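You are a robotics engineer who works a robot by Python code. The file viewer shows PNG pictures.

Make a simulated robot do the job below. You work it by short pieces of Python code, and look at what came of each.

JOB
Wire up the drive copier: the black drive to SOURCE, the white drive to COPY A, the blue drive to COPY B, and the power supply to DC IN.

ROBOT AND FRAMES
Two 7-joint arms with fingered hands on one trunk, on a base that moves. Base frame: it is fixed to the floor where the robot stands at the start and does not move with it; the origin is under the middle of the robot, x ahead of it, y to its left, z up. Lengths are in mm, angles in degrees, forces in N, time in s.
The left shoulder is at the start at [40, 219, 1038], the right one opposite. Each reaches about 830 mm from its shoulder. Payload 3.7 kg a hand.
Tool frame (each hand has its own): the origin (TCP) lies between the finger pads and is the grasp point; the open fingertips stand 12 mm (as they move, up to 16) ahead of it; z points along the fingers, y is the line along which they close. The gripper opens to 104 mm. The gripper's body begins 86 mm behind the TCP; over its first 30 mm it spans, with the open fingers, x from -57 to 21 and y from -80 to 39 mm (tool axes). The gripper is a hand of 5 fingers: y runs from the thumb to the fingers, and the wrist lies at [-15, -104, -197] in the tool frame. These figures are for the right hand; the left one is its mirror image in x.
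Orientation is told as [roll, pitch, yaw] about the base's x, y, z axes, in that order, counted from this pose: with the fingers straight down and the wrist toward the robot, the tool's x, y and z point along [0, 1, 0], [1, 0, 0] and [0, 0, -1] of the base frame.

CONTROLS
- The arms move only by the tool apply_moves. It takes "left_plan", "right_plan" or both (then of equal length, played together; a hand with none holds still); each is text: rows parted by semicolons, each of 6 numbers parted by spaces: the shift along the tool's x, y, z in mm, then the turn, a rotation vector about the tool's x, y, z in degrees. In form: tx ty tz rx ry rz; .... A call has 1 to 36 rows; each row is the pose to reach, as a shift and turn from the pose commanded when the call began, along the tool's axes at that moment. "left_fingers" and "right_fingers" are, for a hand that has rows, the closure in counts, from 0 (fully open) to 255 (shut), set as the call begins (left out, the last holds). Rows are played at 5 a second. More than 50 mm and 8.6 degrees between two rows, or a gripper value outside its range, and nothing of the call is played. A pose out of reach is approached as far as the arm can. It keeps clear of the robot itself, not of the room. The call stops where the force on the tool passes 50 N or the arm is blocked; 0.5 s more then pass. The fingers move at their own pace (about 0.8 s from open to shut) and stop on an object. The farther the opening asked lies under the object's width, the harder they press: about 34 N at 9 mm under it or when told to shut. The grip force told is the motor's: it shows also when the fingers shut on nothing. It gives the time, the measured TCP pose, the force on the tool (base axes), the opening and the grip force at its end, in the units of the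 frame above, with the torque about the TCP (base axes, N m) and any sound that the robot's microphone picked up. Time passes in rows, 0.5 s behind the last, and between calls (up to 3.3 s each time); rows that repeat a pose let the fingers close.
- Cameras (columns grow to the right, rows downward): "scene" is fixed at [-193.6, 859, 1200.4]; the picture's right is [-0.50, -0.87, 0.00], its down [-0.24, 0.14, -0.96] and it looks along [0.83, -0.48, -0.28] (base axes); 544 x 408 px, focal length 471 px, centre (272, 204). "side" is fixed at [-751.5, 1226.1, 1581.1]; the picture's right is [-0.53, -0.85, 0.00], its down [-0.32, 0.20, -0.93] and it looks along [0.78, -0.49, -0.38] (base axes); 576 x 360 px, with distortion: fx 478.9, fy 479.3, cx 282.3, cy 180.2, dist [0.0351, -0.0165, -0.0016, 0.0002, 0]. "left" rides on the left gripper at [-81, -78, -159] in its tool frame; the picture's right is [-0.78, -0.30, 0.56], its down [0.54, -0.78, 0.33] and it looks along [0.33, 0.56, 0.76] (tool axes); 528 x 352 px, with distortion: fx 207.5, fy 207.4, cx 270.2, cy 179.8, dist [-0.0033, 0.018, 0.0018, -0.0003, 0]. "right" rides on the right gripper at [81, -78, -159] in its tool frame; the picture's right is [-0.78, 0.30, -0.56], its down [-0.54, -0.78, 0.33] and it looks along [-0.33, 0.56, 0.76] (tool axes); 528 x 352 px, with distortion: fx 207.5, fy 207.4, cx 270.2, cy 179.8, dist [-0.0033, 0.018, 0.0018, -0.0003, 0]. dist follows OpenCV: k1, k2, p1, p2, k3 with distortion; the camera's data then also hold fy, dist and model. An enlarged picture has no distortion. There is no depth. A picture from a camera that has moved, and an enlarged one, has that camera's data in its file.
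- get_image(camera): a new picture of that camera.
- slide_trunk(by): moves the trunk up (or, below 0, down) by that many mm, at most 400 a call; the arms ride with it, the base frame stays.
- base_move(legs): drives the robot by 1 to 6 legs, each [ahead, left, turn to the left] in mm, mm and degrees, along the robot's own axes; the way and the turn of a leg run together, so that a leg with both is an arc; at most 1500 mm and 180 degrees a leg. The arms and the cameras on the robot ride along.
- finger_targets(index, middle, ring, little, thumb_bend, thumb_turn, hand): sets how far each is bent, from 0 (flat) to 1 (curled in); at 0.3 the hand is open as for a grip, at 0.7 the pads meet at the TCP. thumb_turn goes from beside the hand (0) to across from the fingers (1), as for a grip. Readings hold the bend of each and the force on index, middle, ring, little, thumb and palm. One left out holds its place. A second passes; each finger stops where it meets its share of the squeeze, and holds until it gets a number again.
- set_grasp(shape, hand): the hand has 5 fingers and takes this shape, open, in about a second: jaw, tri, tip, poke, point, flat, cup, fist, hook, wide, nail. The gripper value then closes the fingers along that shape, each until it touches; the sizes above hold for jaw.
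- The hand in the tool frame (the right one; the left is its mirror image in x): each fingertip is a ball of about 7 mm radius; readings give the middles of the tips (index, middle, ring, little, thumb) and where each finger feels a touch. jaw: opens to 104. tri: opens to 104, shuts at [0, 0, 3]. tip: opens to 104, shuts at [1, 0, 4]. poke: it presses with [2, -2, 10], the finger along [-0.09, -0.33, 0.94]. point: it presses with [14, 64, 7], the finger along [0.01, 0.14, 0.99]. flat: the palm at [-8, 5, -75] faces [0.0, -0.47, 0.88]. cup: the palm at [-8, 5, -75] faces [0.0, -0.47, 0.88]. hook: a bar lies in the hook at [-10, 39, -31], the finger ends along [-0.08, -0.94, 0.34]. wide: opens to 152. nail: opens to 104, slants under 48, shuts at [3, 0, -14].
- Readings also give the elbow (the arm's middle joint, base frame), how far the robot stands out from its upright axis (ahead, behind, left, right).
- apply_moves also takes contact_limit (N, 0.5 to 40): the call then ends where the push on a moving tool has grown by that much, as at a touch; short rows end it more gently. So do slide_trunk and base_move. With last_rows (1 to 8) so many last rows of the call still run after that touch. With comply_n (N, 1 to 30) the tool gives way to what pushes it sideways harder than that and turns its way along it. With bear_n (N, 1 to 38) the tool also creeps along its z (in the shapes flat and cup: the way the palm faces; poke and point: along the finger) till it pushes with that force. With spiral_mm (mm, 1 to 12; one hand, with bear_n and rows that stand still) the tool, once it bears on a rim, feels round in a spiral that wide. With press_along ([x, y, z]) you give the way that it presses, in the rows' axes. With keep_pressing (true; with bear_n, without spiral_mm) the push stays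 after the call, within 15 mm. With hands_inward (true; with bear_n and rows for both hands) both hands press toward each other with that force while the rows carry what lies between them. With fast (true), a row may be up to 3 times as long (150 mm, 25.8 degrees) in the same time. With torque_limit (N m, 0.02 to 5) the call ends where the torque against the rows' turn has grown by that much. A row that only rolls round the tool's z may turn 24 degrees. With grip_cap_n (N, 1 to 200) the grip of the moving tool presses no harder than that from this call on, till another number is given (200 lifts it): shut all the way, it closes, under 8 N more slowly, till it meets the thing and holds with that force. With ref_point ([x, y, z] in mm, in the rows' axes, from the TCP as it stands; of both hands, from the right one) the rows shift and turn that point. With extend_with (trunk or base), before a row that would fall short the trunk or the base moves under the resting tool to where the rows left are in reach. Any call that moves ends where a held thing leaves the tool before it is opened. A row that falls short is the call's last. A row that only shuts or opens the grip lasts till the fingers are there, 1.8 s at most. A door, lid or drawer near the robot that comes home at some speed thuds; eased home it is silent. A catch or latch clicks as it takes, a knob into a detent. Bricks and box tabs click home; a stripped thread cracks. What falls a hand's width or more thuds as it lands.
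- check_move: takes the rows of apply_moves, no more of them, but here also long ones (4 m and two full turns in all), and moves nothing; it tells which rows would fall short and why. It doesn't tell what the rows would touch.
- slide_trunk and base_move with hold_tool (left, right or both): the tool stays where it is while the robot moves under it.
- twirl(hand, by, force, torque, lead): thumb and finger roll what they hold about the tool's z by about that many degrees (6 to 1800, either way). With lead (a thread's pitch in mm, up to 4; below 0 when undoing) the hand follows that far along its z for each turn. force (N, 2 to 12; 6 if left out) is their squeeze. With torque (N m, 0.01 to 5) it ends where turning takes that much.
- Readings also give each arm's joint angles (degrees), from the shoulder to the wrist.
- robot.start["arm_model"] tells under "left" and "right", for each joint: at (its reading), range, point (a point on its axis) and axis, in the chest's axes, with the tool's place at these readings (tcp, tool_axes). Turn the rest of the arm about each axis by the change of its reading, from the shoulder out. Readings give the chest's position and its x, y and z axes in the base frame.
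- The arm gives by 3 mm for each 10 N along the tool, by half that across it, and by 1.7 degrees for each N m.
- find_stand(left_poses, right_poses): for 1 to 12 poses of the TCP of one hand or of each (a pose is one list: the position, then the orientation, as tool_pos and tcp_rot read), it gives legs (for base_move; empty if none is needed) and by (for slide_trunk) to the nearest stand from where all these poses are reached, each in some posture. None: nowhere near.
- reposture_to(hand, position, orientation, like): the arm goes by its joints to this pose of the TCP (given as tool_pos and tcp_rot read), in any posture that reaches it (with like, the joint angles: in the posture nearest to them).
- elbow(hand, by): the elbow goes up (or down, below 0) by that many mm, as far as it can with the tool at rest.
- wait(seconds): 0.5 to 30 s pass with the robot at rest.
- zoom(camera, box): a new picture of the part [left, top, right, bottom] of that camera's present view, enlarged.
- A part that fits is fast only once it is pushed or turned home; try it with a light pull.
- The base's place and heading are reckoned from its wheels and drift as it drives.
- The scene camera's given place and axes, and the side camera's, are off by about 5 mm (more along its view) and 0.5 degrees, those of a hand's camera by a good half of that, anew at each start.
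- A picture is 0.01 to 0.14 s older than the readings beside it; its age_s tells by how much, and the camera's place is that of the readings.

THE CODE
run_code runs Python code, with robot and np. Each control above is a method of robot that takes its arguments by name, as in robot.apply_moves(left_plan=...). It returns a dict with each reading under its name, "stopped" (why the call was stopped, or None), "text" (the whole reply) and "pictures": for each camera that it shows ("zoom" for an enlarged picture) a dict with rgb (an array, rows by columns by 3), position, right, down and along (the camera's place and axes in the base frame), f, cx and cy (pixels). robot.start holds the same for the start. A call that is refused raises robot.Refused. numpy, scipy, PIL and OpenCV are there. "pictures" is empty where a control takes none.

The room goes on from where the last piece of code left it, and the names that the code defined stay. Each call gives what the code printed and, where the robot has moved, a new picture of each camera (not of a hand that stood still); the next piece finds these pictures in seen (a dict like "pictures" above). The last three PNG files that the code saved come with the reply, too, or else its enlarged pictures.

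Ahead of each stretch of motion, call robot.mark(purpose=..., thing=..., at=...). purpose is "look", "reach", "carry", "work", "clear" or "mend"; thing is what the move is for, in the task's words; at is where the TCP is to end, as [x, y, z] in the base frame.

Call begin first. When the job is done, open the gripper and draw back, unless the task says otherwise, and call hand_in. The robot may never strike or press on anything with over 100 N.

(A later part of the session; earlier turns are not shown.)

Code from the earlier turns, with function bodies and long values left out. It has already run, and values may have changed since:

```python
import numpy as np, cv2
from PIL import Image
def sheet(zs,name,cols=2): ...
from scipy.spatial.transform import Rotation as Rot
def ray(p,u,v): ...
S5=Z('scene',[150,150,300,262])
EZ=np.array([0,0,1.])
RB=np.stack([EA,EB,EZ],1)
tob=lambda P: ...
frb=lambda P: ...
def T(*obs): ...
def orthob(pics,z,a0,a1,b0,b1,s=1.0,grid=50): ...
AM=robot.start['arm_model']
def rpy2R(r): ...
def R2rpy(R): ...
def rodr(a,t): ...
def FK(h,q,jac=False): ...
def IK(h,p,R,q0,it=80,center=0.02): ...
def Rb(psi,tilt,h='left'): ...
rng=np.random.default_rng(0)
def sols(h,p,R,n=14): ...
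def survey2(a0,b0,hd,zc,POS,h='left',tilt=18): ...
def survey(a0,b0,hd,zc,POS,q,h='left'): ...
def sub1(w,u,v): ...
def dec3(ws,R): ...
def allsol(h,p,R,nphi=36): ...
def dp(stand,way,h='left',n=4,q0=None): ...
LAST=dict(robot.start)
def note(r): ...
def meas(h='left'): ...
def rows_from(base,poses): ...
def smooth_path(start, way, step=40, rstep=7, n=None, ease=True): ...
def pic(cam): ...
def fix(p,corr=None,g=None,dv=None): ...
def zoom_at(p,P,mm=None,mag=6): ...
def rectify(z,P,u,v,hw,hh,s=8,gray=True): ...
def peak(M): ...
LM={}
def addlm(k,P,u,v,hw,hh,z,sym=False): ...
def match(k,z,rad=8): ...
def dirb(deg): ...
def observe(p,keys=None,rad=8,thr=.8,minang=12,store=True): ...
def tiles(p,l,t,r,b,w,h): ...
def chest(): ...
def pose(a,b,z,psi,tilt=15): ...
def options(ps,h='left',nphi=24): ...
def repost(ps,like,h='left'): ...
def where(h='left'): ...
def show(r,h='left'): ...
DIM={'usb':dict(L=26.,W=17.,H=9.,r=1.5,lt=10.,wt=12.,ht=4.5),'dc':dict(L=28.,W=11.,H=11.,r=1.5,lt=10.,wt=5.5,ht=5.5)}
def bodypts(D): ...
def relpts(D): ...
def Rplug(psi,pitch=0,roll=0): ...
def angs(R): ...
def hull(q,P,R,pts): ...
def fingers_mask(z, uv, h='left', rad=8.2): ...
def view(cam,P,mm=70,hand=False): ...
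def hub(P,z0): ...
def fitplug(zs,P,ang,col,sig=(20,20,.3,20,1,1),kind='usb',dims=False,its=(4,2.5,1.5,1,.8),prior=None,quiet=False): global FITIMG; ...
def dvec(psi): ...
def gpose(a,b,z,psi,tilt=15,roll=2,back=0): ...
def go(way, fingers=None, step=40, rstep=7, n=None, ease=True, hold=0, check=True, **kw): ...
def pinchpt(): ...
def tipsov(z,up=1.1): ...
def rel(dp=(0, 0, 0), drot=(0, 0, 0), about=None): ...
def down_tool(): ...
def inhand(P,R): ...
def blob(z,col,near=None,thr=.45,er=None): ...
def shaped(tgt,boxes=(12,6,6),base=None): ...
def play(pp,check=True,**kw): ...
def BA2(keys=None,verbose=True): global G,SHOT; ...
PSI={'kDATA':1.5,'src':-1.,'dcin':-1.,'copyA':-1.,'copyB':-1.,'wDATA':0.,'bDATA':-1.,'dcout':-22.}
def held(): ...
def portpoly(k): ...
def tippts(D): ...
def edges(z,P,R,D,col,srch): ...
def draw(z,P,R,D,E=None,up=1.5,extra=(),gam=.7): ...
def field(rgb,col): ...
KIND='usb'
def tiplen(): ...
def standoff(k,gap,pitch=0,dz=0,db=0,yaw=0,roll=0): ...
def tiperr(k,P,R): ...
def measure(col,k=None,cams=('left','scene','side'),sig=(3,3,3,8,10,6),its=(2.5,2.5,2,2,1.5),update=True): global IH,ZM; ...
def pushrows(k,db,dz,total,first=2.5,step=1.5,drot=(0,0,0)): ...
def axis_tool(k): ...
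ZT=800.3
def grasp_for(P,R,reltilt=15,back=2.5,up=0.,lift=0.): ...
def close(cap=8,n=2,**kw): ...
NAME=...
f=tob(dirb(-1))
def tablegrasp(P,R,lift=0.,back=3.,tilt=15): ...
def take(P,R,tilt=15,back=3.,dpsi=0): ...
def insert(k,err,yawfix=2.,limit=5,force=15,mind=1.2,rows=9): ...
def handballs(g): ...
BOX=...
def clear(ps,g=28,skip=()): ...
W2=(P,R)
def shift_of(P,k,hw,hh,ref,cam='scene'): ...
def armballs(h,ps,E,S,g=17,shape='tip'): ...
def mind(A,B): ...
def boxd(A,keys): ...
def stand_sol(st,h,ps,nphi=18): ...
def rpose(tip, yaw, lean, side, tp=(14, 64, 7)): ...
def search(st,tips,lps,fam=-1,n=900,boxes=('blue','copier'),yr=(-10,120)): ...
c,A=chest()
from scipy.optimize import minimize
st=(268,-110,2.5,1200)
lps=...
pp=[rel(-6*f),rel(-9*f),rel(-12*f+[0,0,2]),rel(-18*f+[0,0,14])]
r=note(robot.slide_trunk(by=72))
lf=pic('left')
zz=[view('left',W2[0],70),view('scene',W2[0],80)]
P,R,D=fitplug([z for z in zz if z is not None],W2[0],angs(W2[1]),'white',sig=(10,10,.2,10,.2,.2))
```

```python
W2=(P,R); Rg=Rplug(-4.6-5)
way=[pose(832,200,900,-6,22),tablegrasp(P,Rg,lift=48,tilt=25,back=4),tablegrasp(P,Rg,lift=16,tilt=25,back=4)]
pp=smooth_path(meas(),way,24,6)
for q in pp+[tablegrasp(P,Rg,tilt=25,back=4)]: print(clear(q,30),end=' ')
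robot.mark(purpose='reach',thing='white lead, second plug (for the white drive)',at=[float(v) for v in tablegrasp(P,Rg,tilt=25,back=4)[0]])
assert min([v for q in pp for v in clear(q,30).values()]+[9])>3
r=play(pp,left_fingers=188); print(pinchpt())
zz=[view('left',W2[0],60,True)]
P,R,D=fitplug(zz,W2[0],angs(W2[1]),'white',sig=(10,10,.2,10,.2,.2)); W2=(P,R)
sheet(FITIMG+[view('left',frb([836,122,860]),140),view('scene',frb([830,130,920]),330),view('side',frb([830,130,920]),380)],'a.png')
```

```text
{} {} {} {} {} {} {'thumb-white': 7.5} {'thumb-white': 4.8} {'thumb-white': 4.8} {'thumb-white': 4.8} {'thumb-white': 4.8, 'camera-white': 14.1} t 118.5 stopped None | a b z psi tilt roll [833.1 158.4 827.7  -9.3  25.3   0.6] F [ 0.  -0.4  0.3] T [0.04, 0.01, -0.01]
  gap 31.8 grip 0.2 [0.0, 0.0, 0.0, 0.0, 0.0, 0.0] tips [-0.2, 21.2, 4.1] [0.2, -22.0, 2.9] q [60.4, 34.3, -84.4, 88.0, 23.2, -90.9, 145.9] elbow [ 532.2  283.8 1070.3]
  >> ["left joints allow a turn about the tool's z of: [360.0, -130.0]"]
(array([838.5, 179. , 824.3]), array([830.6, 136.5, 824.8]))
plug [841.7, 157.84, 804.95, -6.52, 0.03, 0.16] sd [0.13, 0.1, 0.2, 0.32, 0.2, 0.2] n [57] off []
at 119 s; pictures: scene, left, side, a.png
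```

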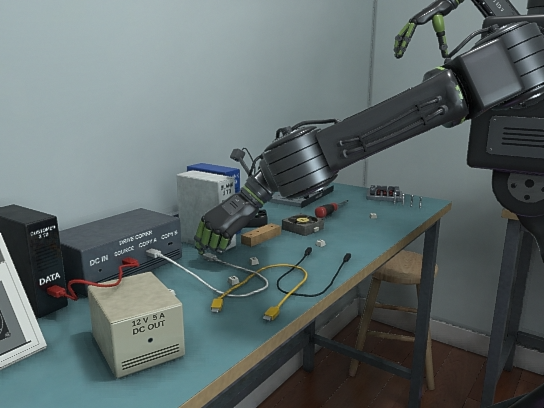

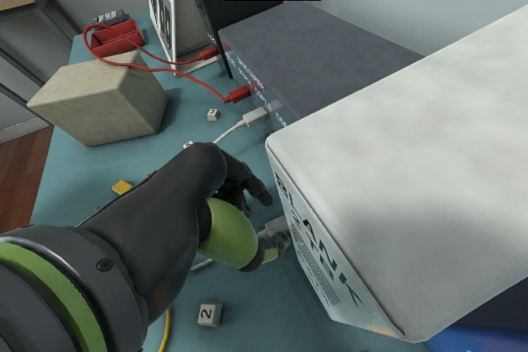

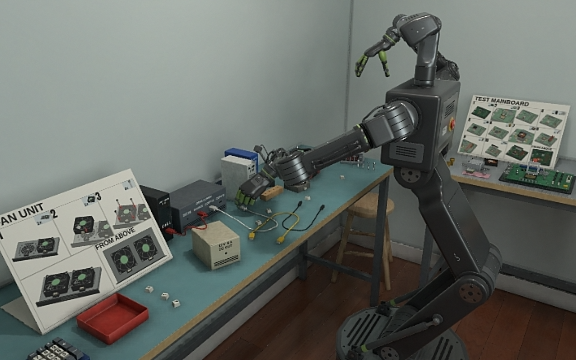

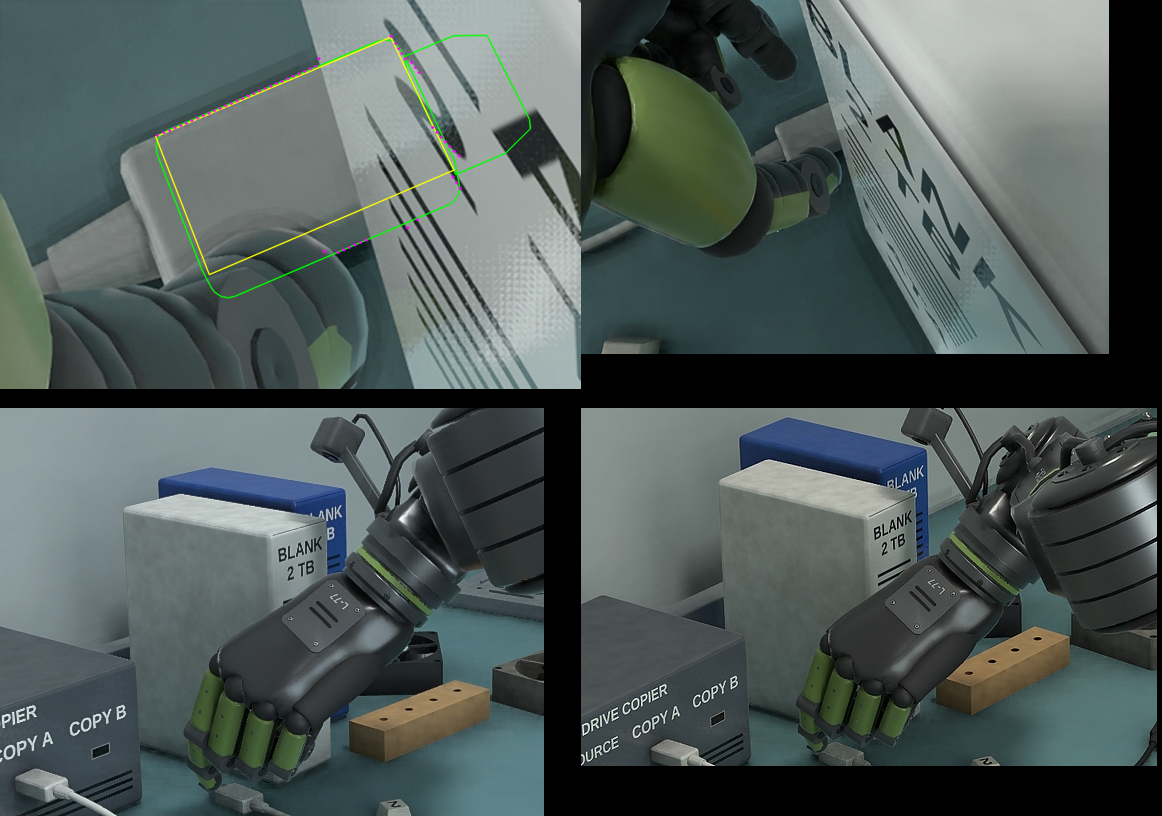

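```python
_edges0=edges
def edges(z,P,R,D,col,srch):
    e,sc=_edges0(z,P,R,D,col,srch)
    if len(e) and z['cam'] in('left','scene','side'):
        q=fix(z); keep=np.ones(len(e),bool); o=tob(q['position']); dist=np.linalg.norm(P-q['position'])
        for k in('white','blue','black','copier','psu'):
            a,b,yaw,ha,hb,top=BOX[k]; A=np.stack([dvec(yaw),dvec(yaw+90),EZ]); lo=np.array([-ha-1,-hb-1,790]); hi=np.array([ha+1,hb+1,top+1]); oo=A@(o-[a,b,0])
            for i in range(len(e)):
                d=A@tob(ray(q,*e[i,:2])[1]); t1=(lo-oo)/d; t2=(hi-oo)/d; tn=np.minimum(t1,t2).max(); tf=np.maximum(t1,t2).min()
                if 0<tn<tf and tn<dist-8: keep[i]=False
        e=e[keep]
    return e,sc
print(observe(pic('left'),['key2','key3','key5','wDATA'],rad=5,store=False,minang=3))
P,R,D=fitplug(zz,frb([837.8,158,ZT+4.65]),[-4.6,0,0],'white',sig=(10,10,.2,1.5,.2,.2)); W2=(P,R); sheet(FITIMG,'a.png')
```

```text
{'key2': (0.95, np.float64(-1.4), np.float64(-0.1)), 'key3': (0.97, np.float64(-1.6), np.float64(0.5)), 'key5': (0.48, np.float64(-1.4), np.float64(0.2)), 'wDATA': (0.96, np.float64(-1.3), np.float64(-1.4))}
plug [837.68, 158.32, 804.95, -5.1, -0.01, -0.0] sd [0.13, 0.21, 0.2, 0.9, 0.2, 0.2] n [35] off []
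at 119 s; pictures: a.png
```

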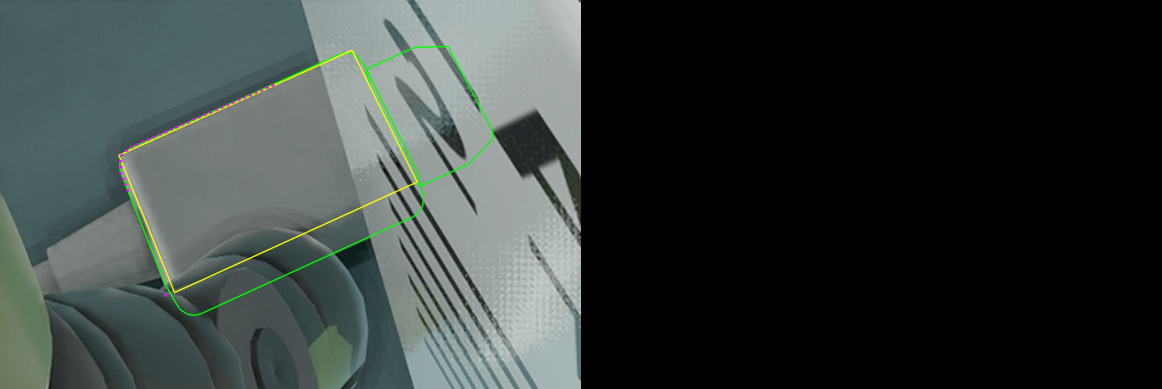

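```python
def take(P,R,tilt=15,back=3.,dpsi=0,bear=2.2,cap=8):
    Rr=Rplug(angs(R)[0]+dpsi)
    r=go([tablegrasp(P,Rr,lift=5,tilt=tilt,back=back),tablegrasp(P,Rr,lift=-3.5,tilt=tilt,back=back)],step=3.5,ease=False,contact_limit=3); print(pinchpt())
    if pinchpt()[1][2]>ZT+12: print('stopped high'); return r
    r=play([meas()]*3,check=False,bear_n=bear,press_along=down_tool()); print(pinchpt())
    return close(cap,3,bear_n=bear,press_along=down_tool())
r=take(P,R,tilt=25,back=4,dpsi=-3.5)
t=np.array(LAST['left_fingertips']); IH=inhand(*W2); IH=(np.array([IH[0][0],(t[0,1]+t[4,1])/2+1,IH[0][2]]),IH[1])
P,R=measure('white',cams=('left','scene'),sig=(3,3,.5,8,1,1),its=(3.5,2.5,2,1.5))
```

```text
t 120.4 stopped stopped in row 6 (left hand): the force on the tool changed by as much as was asked; the commanded pose now lies on the row's line, as far along as the tool got | a b z psi tilt roll [832.9 161.3 811.4  -8.7  25.   -0.2] F [ 0.5 -0.1 -0.3] T [-0.03, 0.01, 0.01]
  gap 24.3 grip 17.3 [11.1, 0.0, 0.0, 0.1, 11.0, 0.1] tips [-1.3, 13.4, 2.1] [-0.9, -14.0, 0.9] q [58.7, 33.9, -84.0, 85.8, 22.5, -88.9, 146.4] elbow [ 529.5  283.2 1059.5]
  >> ["left joints allow a turn about the tool's z of: [360.0, -120.0]", "stopped in row 6 (left hand): the force on the tool changed by as much as was asked; the commanded pose now lies on the row's line, as far along as the tool got"]
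(array([837. , 174.3, 810. ]), array([832. , 147.3, 811. ]))
t 121.5 stopped None | a b z psi tilt roll [832.7 161.4 811.9  -8.7  25.   -0.1] F [-1.5  0.9  4. ] T [-0.02, -0.0, 0.05]
  gap 24.3 grip 0.3 [2.0, 0.0, 0.0, 0.1, 2.9, 0.0] tips [-1.0, 17.6, 4.3] [-0.3, -17.7, 2.5] q [58.6, 33.8, -84.0, 85.5, 22.4, -88.8, 146.3] elbow [ 525.9  284.  1059.1]
  >> ["left joints allow a turn about the tool's z of: [360.0, -120.0]"]
(array([838.1, 178.4, 808.4]), array([831.3, 143.7, 809.8]))
t 122.8 stopped None | a b z psi tilt roll [831.9 159.4 812.3  -8.8  25.   -0.2] F [-1.2 -0.9  2.3] T [-0.05, 0.02, -0.01]
  gap 16.3 grip 8.3 [6.4, 0.0, 0.1, 0.0, 9.1, 0.0] tips [-1.5, 12.8, 2.6] [-0.8, -14.3, 3.0] q [58.6, 33.9, -83.9, 85.8, 22.4, -88.9, 146.4] elbow [ 525.9  284.  1059.1]
  >> ["left joints allow a turn about the tool's z of: [360.0, -120.0]"]
(array([836.3, 171.6, 810.5]), array([831.7, 144.9, 810. ])) ['left_touch: [[-0.3, 8.0, 2.7], -, -, -, [1.4, -10.4, 5.4]]']
plug [839.2, 160.62, 804.66, -4.97, 0.01, 0.74] sd [0.13, 0.2, 0.33, 0.79, 0.89, 0.96] n [12, 42] off [-0.5, 0.1]
inhand [-3.1  2.4  9.9] was [-2.2  0.2  9.1] turned [0.1 0.  0.7]
at 123 s; pictures: scene, left, side, a.png
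```

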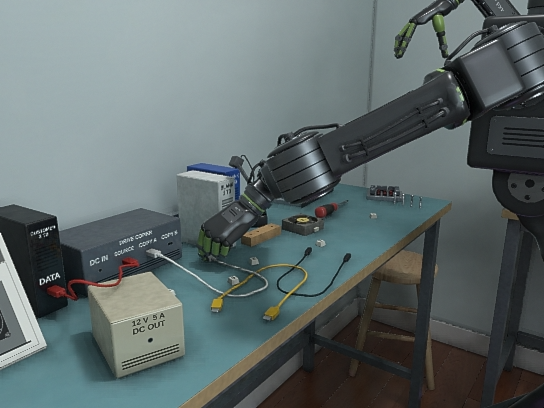

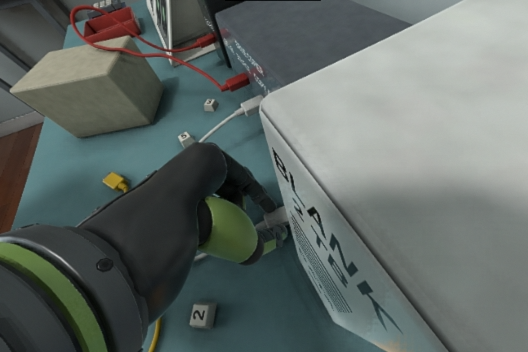

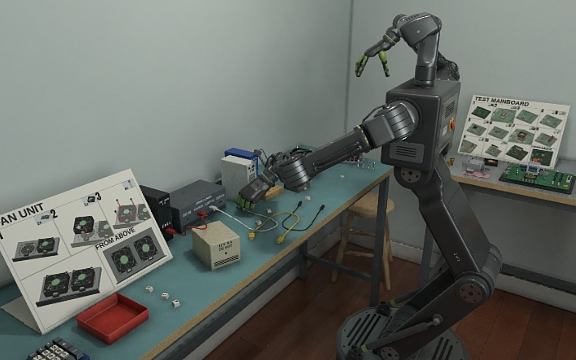

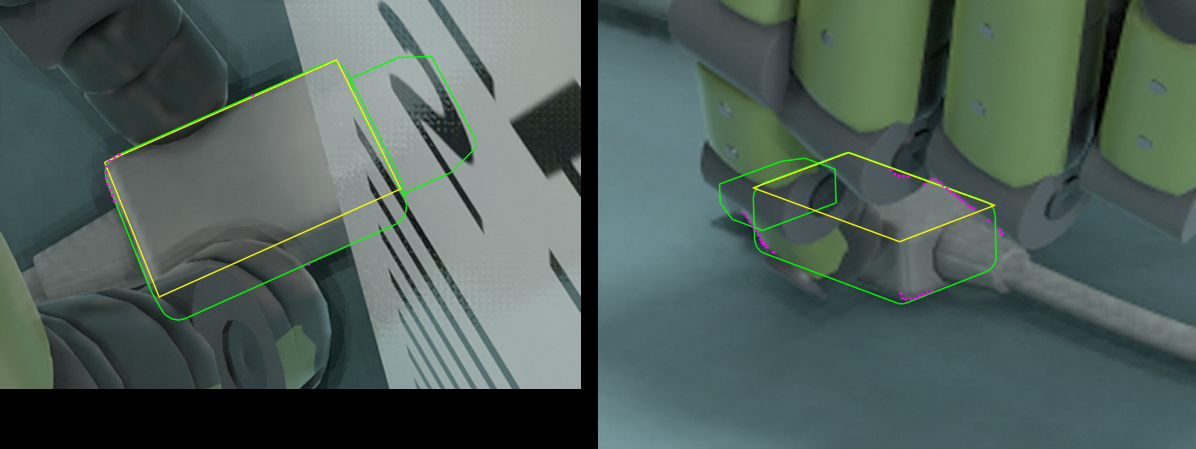

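```python
IH=(np.array([-2.6,0.,8.8]),meas()[1].T@Rplug(-6,0,0))
so=standoff('wDATA',11)
pp=[rel((0,0,1)),rel((-1,0,4))]; w=where()
pp+=smooth_path(pp[-1],[pose(822,160,835,-8,25),pose(793,152,872,-6,25),pose(786,118,868,-3,25),so],step=11)
print([min(list(clear(q,17).values())+[15]) for q in pp])
robot.mark(purpose='carry',thing='white lead, second plug to the white drive',at=[float(v) for v in so[0]])
r=play(pp,left_fingers=255,grip_cap_n=25)
P,R=measure('white','wDATA',cams=('left','scene'),its=(3.5,2.5,2,2,1.5))
```

```text
[9.5, 10.2, 11.2, 13.3, 15, 15, 15, 15, 15, 15, 15, 15, 15, 15, 15, 15, 15, 15]
t 126.7 stopped None | a b z psi tilt roll [795.9  97.4 849.4  -2.9  24.9   0. ] F [ 0.1  1.4 -0.5] T [-0.02, 0.01, 0.01]
  gap 15.7 grip 11.4 [9.3, 0.0, 0.0, 0.0, 9.2, 0.0] tips [-1.5, 12.8, 2.6] [-0.3, -13.2, 3.1] q [59.1, 26.9, -81.4, 93.4, 23.9, -107.3, 153.9] elbow [ 545.7  248.3 1050.7]
  >> ["left joints allow a turn about the tool's z of: [360.0, -30.0]"]
plug [803.4, 97.35, 842.81, -0.33, -0.19, 0.73] sd [0.07, 0.18, 0.4, 0.49, 1.26, 1.8] n [72, 35] off [0.4, 0.1]
inhand [-4.   0.3  9.1] was [-2.6  0.   8.8] turned [-0.2 -0.1  0.5]
tip vs port (ahead,left,up,yaw,pitch,roll) [-10.14, 3.02, -2.53, -0.33, -0.19, 0.73]
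at 127 s; pictures: scene, left, side, a.png
```

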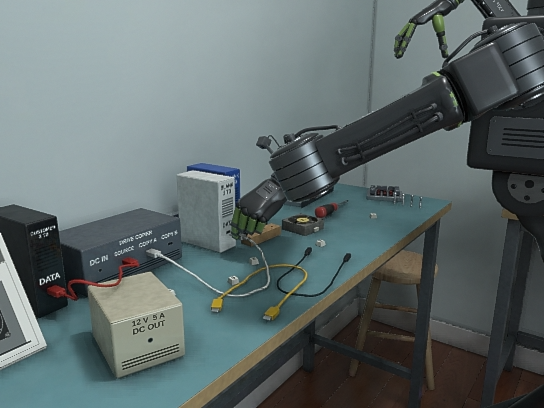

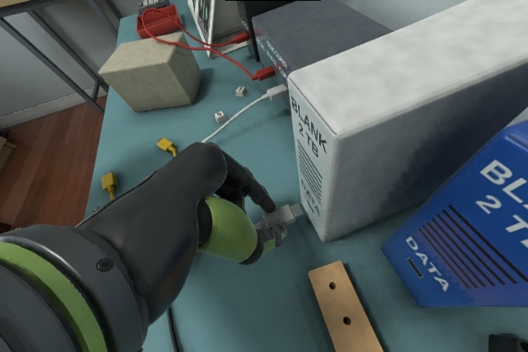

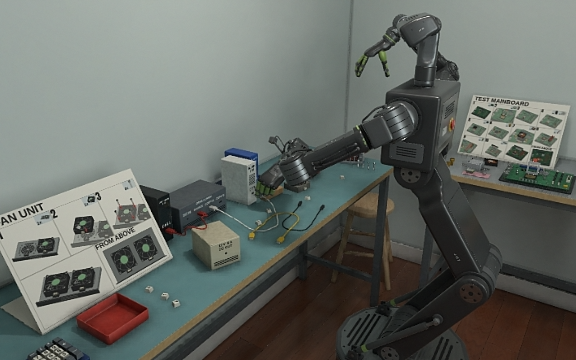

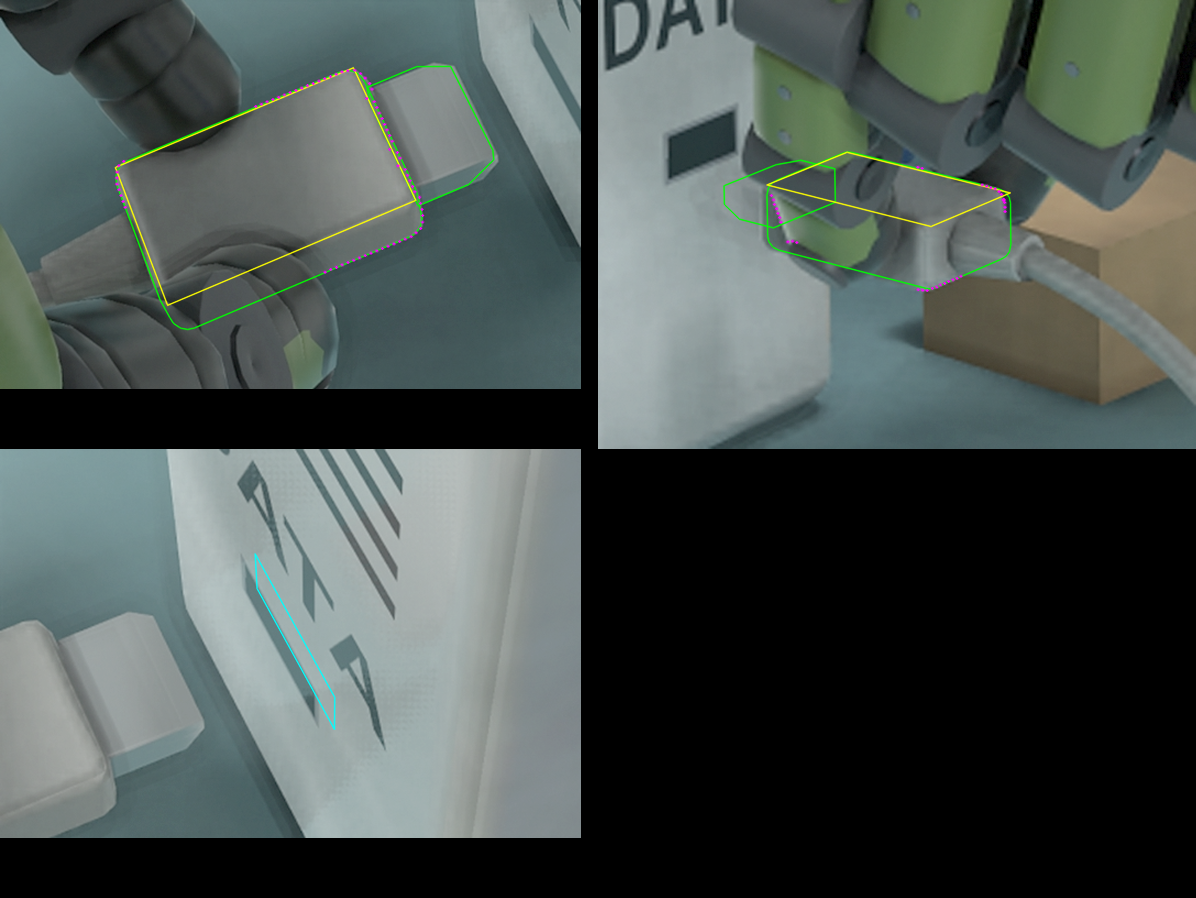

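```python
c,A=chest(); st=(*tob(c)[:2],2.5,c[2]); print(st)
Sl=tob(A@AM['left']['pt'][1]+c)
LB=np.vstack([armballs('left',rel((d,0,0)),tob(LAST['left_elbow']),Sl) for d in(0,24)])
RP=rpose((932,87,966),96,35,-8); RPRE=rpose((890,-40,1070),92,35,-8)
for ps in(RPRE,rpose((925,70,1010),96,35,-8),RP):
    s,S=stand_sol(st,'right',ps,36); q=s[(s[:,0]>60)&(s[:,5]<0)][0]; B=armballs('right',ps,q[8:],S,40,'point')
    print(np.round(q),'clear of left arm %.0f'%mind(B,LB),'of blue %.0f'%boxd(B,['blue']),'max a %.0f'%(B[:,0]+B[:,3]).max())
    if ps is RPRE: qpre=q[:7]
print(tob(meas('right')[0]),LAST['right_joint angles'],tob(RPRE[0]))
# joint-space sweep from the parked pose
q0=np.array(LAST['right_joint angles'])
for s_ in np.linspace(0,1,9):
    p,R_,pts=FK('right',q0+(qpre-q0)*s_); ps=(A@p+c,A@R_); B=armballs('right',ps,tob(A@pts[3]+c),S,40,'point'); print(tob(ps[0]),'%.0f'%mind(B,LB),'lowest %.0f'%(B[:,2]-B[:,3]).min(),'max a %.0f'%(B[:,0]+B[:,3]).max())
```

```text
(np.float64(270.1067221364124), np.float64(-111.14224514883134), 2.5, np.float64(1198.7))
[ 102.   21.  -94.   76.   91.  -51.  -43.   44.  621. -413. 1258.] clear of left arm 57 of blue 103 max a 918
[  94.   -5.  -94.   42.   95.  -50.  -59.   18.  631. -271. 1219.] clear of left arm 52 of blue 47 max a 956
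[  89.  -11.  -94.   31.   96.  -47.  -64.   12.  624. -238. 1192.] clear of left arm 30 of blue 20 max a 963
[ 605.1 -437.3 1235.2] [114.0, 86.1, -62.9, 116.1, -67.6, 96.6, -170.7] [ 896.7 -101.3 1093.2]
[ 604.8 -440.8 1233.5] 318 lowest 1139 max a 666
[ 610.1 -319.8 1284.7] 318 lowest 1139 max a 689
[ 616.  -239.3 1372.7] 318 lowest 1139 max a 709
[ 663.9 -203.8 1462.1] 318 lowest 1139 max a 750
[ 761.9 -193.7 1504.9] 318 lowest 1139 max a 822
[ 877.2 -184.3 1469.1] 318 lowest 1139 max a 917
[ 957.8 -162.6 1359.8] 279 lowest 1139 max a 975
[ 965.3 -131.3 1216.6] 182 lowest 1139 max a 978
[ 896.4 -100.8 1092.4] 56 lowest 1065 max a 917
at 127 s; pictures: none, as the robot has not moved
```

```python
robot.mark(purpose='reach',thing='white drive, to hold it down while plugging',at=[float(v) for v in RP[0]])
r=note(robot.set_grasp(shape='point',hand='right')); print(r['right_fingertips'])
try:
    r=repost(RPRE,qpre,'right'); print(r['stopped'],tob(r['right_tool_pos']),r['right_joint angles'],tob(r['right_elbow'])); show(r)
except robot.Refused as e: print('refused',e)
```

```text
[[13.3, 61.7, 1.1], [-8.9, -6.9, -54.8], [-26.2, -9.8, -59.9], [-38.1, -9.3, -61.1], [18.4, 33.9, -27.1]]
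None [ 896.  -101.3 1093.2] [100.8, 22.3, -92.5, 77.5, 89.7, -52.1, -42.9] [ 619.2 -415.  1257.9]
t 134.0 stopped None | a b z psi tilt roll [797.8  97.9 849.9  -2.9  24.9   0. ] F [ 0.2 -0.1 -0.4] T [0.01, -0.04, -0.03]
  gap 16.0 grip 11.2 [9.1, 0.0, 0.1, 0.0, 9.1, 0.0] tips [-1.5, 12.8, 2.6] [-1.2, -13.7, 2.8] q [60.0, 27.1, -82.6, 93.9, 24.8, -107.2, 154.9] elbow [ 548.3  250.7 1060.3]
at 134 s; pictures: scene, right, side
```

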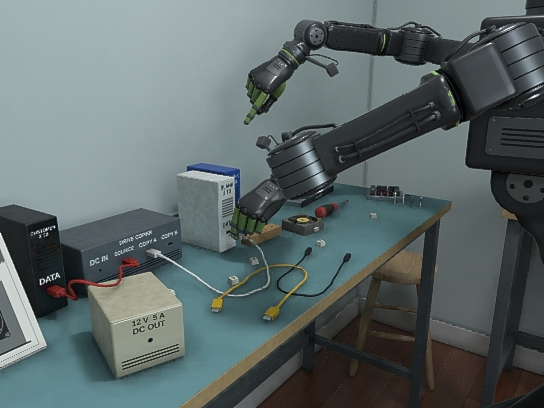

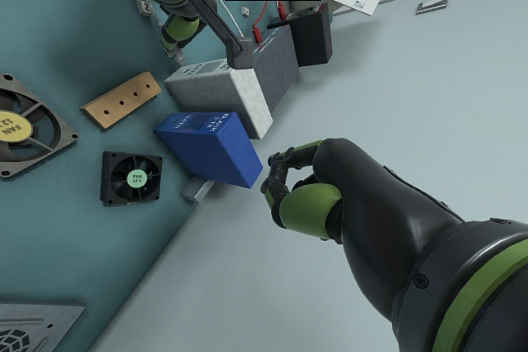

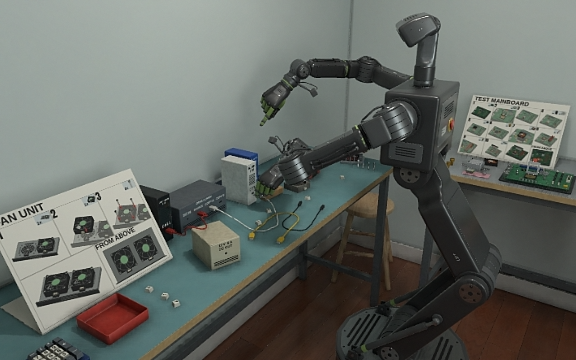

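```python
zr=view('right',held()[0],60,True)
def goR(way,step=30,rstep=7,ease=True,hold=0,check=True,**kw):
    base=meas('right'); pp=smooth_path(base,way,step,rstep,None,ease) if way else []; pp=pp+[pp[-1] if pp else base]*hold; plan=rows_from(base,pp)
    if check:
        t=robot.check_move(right_plan=plan)['text']
        if 'every row is in reach' not in t: print(t); raise RuntimeError('short')
    r=note(robot.apply_moves(right_plan=plan,**kw)); p,R=meas('right')
    print('R',r['stopped'],'tip',tob(p+R@np.array(r['right_fingertips'][0])),'F',tob(r['right_contact_force']),r['right_finger forces'],r['right_joint angles']); return r
r=goR([rpose((922,68,1010),96,35,-8),rpose((930,88,976),96,35,-8)],step=26)
r=goR([rpose((930,88,958),96,35,-8)],step=3.5,ease=False,contact_limit=3)
if r['stopped']:
    r=goR([],hold=5,check=False,bear_n=12,press_along=[float(v) for v in meas('right')[1].T@[0,0,-1.]],keep_pressing=True)
print(r['text'].split('\n')[-2:])
sheet([draw(zr,*held(),DIM['usb'],up=1.1),view('scene',frb([860,70,990]),330)],'a.png')
```

```text
R None tip [930.1  83.2 980.7] F [ 0.2 -0.4 -0.1] [0.1, 0.1, 0.0, 0.0, 0.0, 0.1] [89.3, -8.0, -91.2, 36.3, 91.7, -48.1, -60.7]
R stopped in row 5 (right hand): the force on the tool changed by as much as was asked; the commanded pose now lies on the row's line, as far along as the tool got tip [926.3  86.8 974.4] F [ 0.7 -1.   1.3] [0.8, 0.1, 0.0, 0.1, 0.0, 0.0] [88.3, -8.3, -90.7, 35.5, 91.6, -47.7, -62.2]
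R None tip [927.3  86.6 974.4] F [-1.6 -3.  12.2] [12.2, 0.0, 0.0, 0.0, 0.1, 0.0] [87.4, -7.7, -89.8, 35.8, 91.9, -46.9, -62.9]
['chest position: [291.5, 9.2, 1201.3]', 'chest axes: [[0.8971, 0.4419, -0.0014], [-0.4419, 0.8971, -0.0001], [0.0012, 0.0007, 1.0]]']
at 140 s; pictures: scene, right, side, a.png
```

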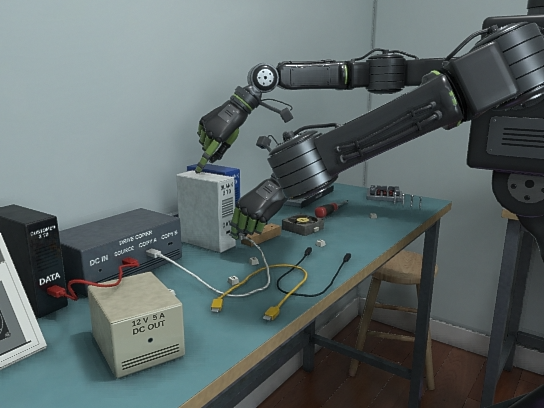

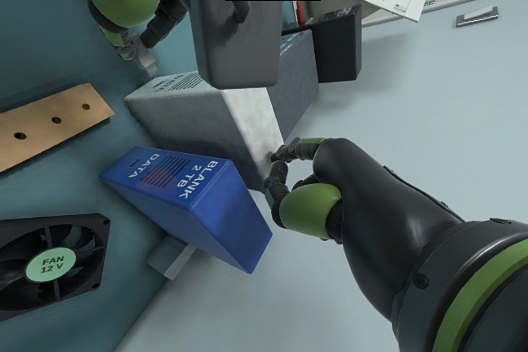

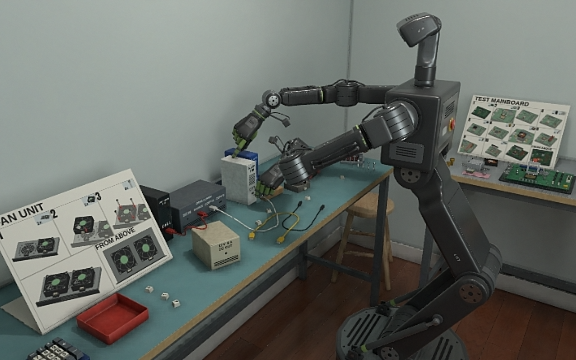

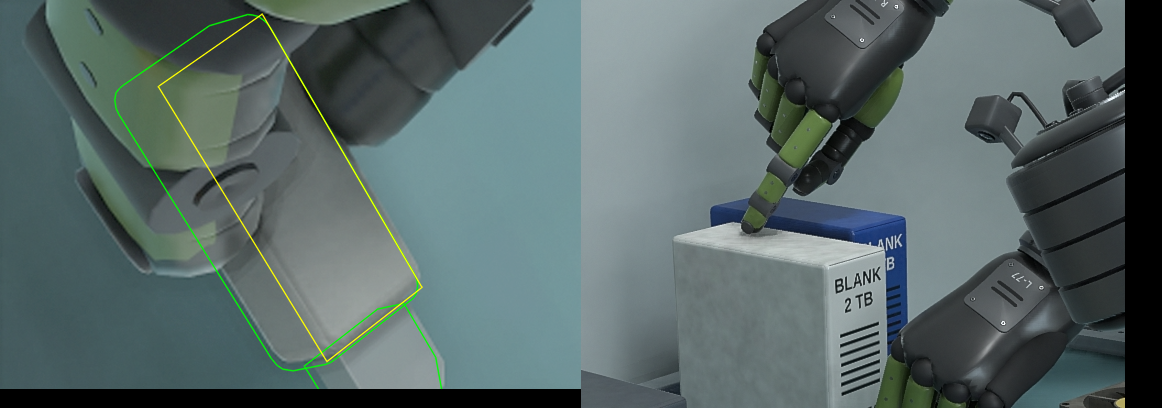

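```python
def anchor(cam,k,rad=14):
    # how far this camera's view is off at the port (mm, base axes)
    z=view(cam,LM[k]['P'],50)
    if z is None: return None
    uv,m,d=match(k,z,rad); o,dr=ray(fix(z),*uv); v=LM[k]['P']-o; off=v-dr*(v@dr)
    print(cam,'port match %.2f'%m,np.round(d,1),'shift',tob(off)); return off if m>.75 else None
def measure(col,k=None,cams=('left','scene'),sig=(3,3,3,8,10,6),its=(2.5,2.5,2,2,1.5),update=True,anch=(),ref=None):
    global IH,ZM
    Ph,Rh=held(); zs=[]; offs={c:anchor(c,ref or k) for c in anch}; o0=offs.get('left'); o0=np.zeros(3) if o0 is None else o0
    for c in cams:
        z=view(c,Ph+(Rh[:,0]*4 if c in('left','right') else 0),60,True)
        if z is None: continue
        z['hand']=(z['hand'][0]+o0,z['hand'][1])
        if c=='scene': z['off']=.4; z['gmin']=.03
        if c=='side': z['sg']=1.; z['gmin']=.02
        if offs.get(c) is not None: z['position']=np.array(z['position'])+offs[c]; z['off']=.25
        zs.append(z)
    ZM=zs
    P,R,D=fitplug(zs,Ph+o0,angs(Rh),col,sig=sig,its=its,kind=KIND)
    ih=inhand(P-o0,R); print('inhand',ih[0],'was',IH[0],'turned',angs(R)-angs(Rh))
    if update: IH=ih
    ims=list(FITIMG)
    if k:
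        print('tip vs port (ahead,left,up,yaw,pitch,roll)',tiperr(k,P,R))
        zp=view('left',LM[k]['P'],50); zp['position']=np.array(zp['position'])+o0; ims.append(draw(zp,None,None,None,up=1.1,extra=[portpoly(k)],gam=.6))
    sheet(ims,'a.png'); return P,R
P,R=measure('white','wDATA',cams=('left','scene','right'),anch=('left','scene','right'))
```

```text
left port match 0.95 [-2.1  5.9] shift [1.1 0.2 0.3]
scene port match 0.94 [-0.5  0.1] shift [-0.2 -0.3  0.2]
right port match 0.97 [0.2 1.2] shift [0.2 0.7 0.4]
plug [804.15, 97.45, 843.79, -1.1, 2.86, 3.7] sd [0.16, 0.2, 0.25, 0.44, 0.88, 2.14] n [43, 44, 60] off [0.3, 0.0, -0.0, 0.0]
inhand [-2.4  1.9  9. ] was [-4.   0.3  9.1] turned [-0.9  2.9  3. ]
tip vs port (ahead,left,up,yaw,pitch,roll) [-9.42, 2.81, -0.34, -1.1, 2.86, 3.7]
at 140 s; pictures: a.png
```

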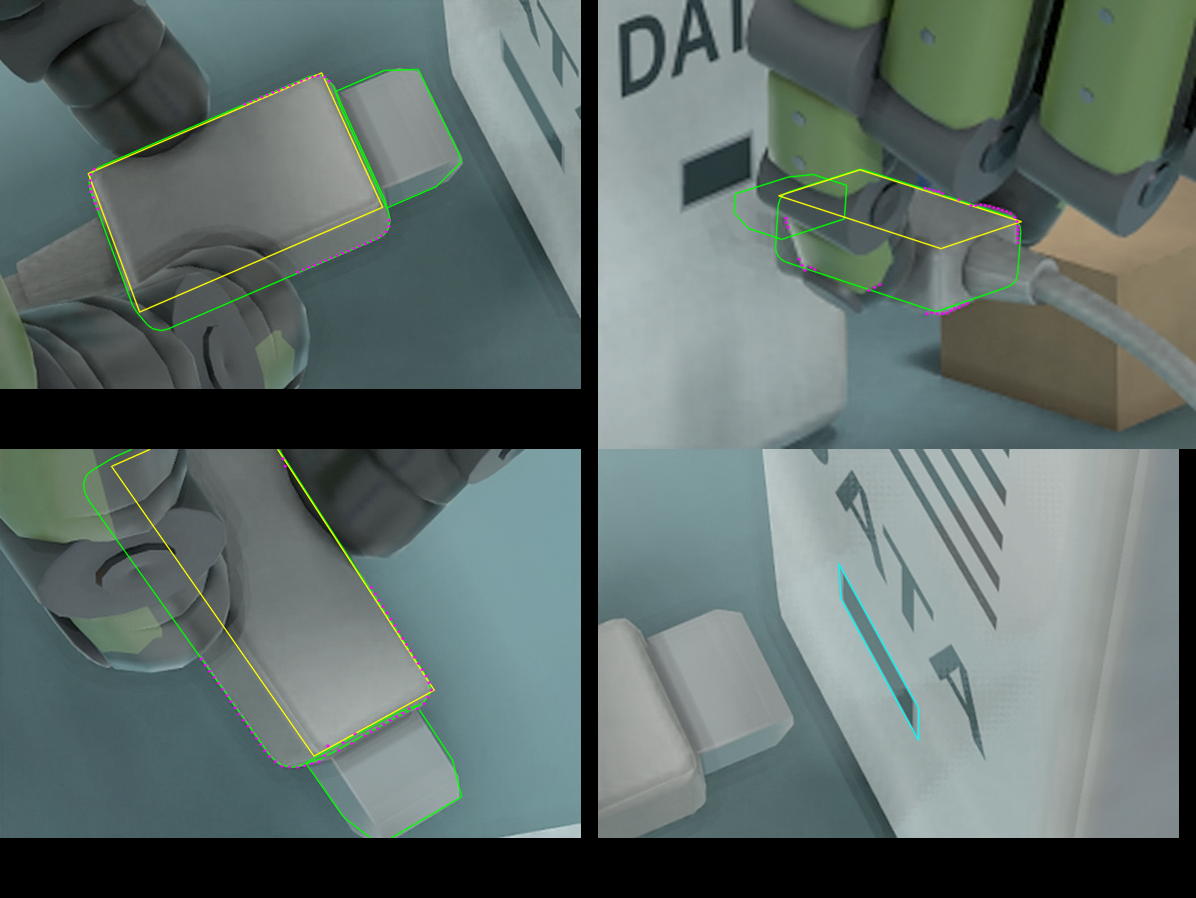

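```python
def insert(k,err,yawfix=2.,limit=5,force=15,mind=1.0,rows=9,bias=-.8):
    gap=-err[0]; p0=meas()[0]; fb=dirb(PSI[k]); f=tob(fb); l=tob(dirb(PSI[k]+90)); Ph,Rh=held()
    robot.mark(purpose='work',thing='push the plug into '+NAME[k],at=[float(v) for v in p0+fb*(gap+9)])
    dr=np.array([0,0,yawfix-err[3]])+l*err[4]-f*err[5]
    tip=Ph+Rh[:,0]*tiplen(); first=max(1.5,gap-4)
    pp=[rel(f*first*.5+l*(bias-err[1])*.7-EZ*err[2]*.7,dr*.7,about=tip)]+pushrows(k,bias-err[1],-err[2],gap+11,first=first,drot=dr)
    r=play(pp,contact_limit=limit); t2=held()[0]+held()[1][:,0]*tiplen(); dd=tob(t2-tip); d=dd@f-gap; el=dd@l+err[1]; eu=dd[2]+err[2]
    print('by travel: depth %.1f left %.1f up %.1f'%(d,el,eu))
    if d<mind: print('NOT ENTERED'); return False
    r=play([rel(-l*np.clip(el+.4,-1.5,2)*.8-EZ*np.clip(eu,-1.5,1.5)*.6)]*rows,check=False,bear_n=force,press_along=axis_tool(k),grip_cap_n=30,left_fingers=255); print('depth by travel %.1f'%((meas()[0]-p0)@fb-gap))
    return 'snap' in r['text']
ok=insert('wDATA',[-9.4,3.05,-1.0,-.6,.5,0.]); print(ok,'right',tob(LAST['right_contact_force']))
print('white drive moved',shift_of(LM['wDATA']['P']+[0,0,103],'wDATA',20,9,S5))
Ph,Rh=held(); sheet([draw(view(c,Ph,60),None,None,None,up=1.1,gam=.7) for c in('left','scene','right')],'a.png')
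```

```text
t 142.1 stopped stopped in row 10 (left hand): the force on the tool changed by as much as was asked; the commanded pose now lies on the row's line, as far along as the tool got | a b z psi tilt roll [809.4  92.4 851.7  -0.1  24.6  -0.1] F [-1.3  0.2  0.2] T [-0.01, 0.04, 0.02]
  gap 13.8 grip 22.5 [20.6, 0.1, 0.0, 0.0, 19.8, 0.0] tips [-1.5, 12.8, 2.6] [0.5, -13.0, 2.5] q [60.5, 24.0, -81.2, 88.5, 25.4, -107.7, 154.5] elbow [ 552.3  234.9 1059.1]
  >> ["left joints allow a turn about the tool's z of: [360.0, -30.0]", "stopped in row 10 (left hand): the force on the tool changed by as much as was asked; the commanded pose now lies on the row's line, as far along as the tool got"]
by travel: depth 2.8 left 1.2 up -0.1
t 144.1 stopped None | a b z psi tilt roll [819.2  93.6 855.7   0.3  24.4   0.3] F [-13.    4.6   7.3] T [0.16, 0.04, 0.15]
  gap 9.8 grip 30.1 [39.1, 0.0, 0.1, 0.1, 20.5, 0.1] tips [-0.6, 8.4, 1.8] [1.9, -4.5, -0.1] q [61.3, 22.5, -80.8, 84.8, 25.5, -106.9, 152.7] elbow [ 557.4  225.7 1061.9]
  >> ["left joints allow a turn about the tool's z of: [270.0, -40.0]"]
depth by travel 12.8
False right [ 2.2 -2.3 12. ]
white drive moved (array([-0.6,  0.6,  0. ]), 0.93)
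at 144 s; pictures: scene, left, side, a.png
```

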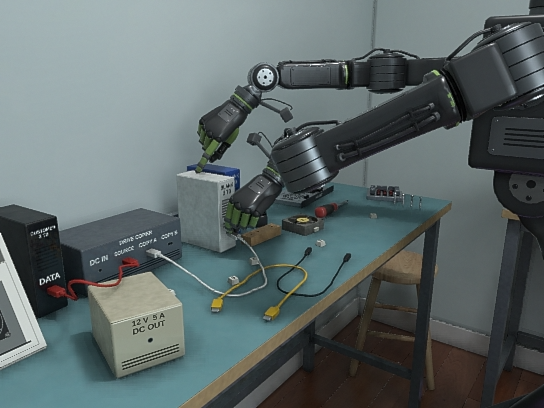

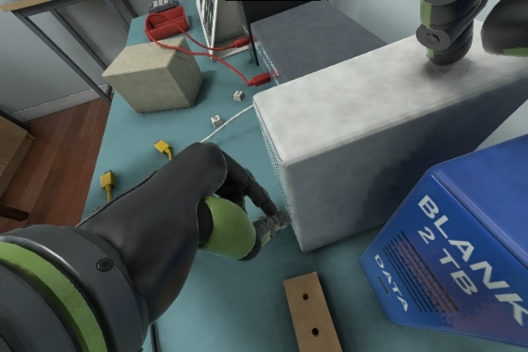

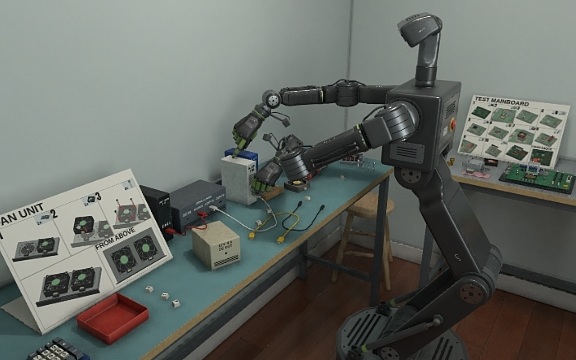

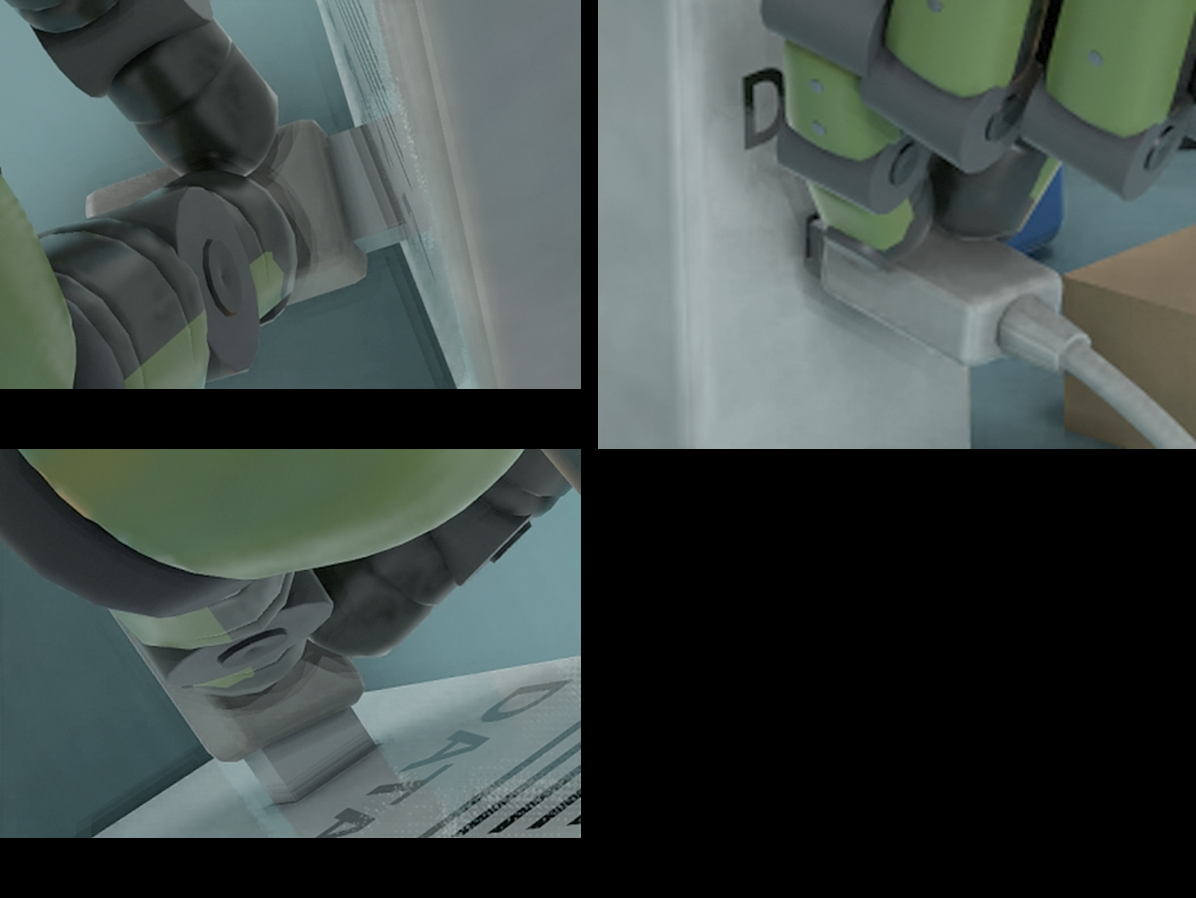

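```python
robot.mark(purpose='mend',thing='white plug that slipped in the pinch at the white drive',at=[float(v) for v in meas()[0]+frb([-9,0,6])])
f=tob(dirb(0)); l=tob(dirb(90))
r=play([rel((-3,0,3.5)),rel((-6,0,7)),rel((-10,0,9))],check=False)
r=play([rel((-2,0,0)),rel((-4,0,0))],check=False,left_fingers=182); print(pinchpt(),'right',tob(LAST['right_contact_force']))
Pg=LM['wDATA']['P']-19*dirb(0)
zz=[view(c,Pg,70,True) for c in('left','scene','right','side')]
sheet([draw(z,None,None,None,up=1.1,gam=.8) for z in zz],'a.png')
```

```text
t 145.2 stopped None | a b z psi tilt roll [817.2  91.9 860.7  -0.1  24.7   0. ] F [ 2.8  3.  -0.5] T [0.05, -0.03, 0.04]
  gap 8.5 grip 30.6 [20.8, 0.1, 0.0, 0.1, 18.4, 0.0] tips [-0.9, 7.8, 2.5] [-0.7, -4.8, 0.3] q [61.2, 23.3, -80.3, 87.5, 25.4, -108.1, 153.3] elbow [ 556.5  233.3 1059.3]
  >> ["left joints allow a turn about the tool's z of: [360.0, -30.0]"]
t 146.8 stopped None | a b z psi tilt roll [812.1  89.5 860.2  -0.2  24.6  -0.1] F [ 0.6 -0.3 -0.1] T [0.0, 0.0, -0.02]
  gap 29.5 grip 0.1 [0.1, 0.0, 0.0, 0.0, 0.0, 0.1] tips [0.0, 21.8, 3.5] [-0.5, -22.7, 2.9] q [60.9, 23.5, -80.2, 88.7, 25.4, -108.8, 153.7] elbow [ 553.7  231.  1057.2]
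  >> ["left joints allow a turn about the tool's z of: [360.0, -30.0]"]
(array([813.6, 111.3, 857. ]), array([813.7,  66.8, 857.8])) right [ 0.1 -2.5 12.1]
at 147 s; pictures: scene, right, left, side, a.png
```

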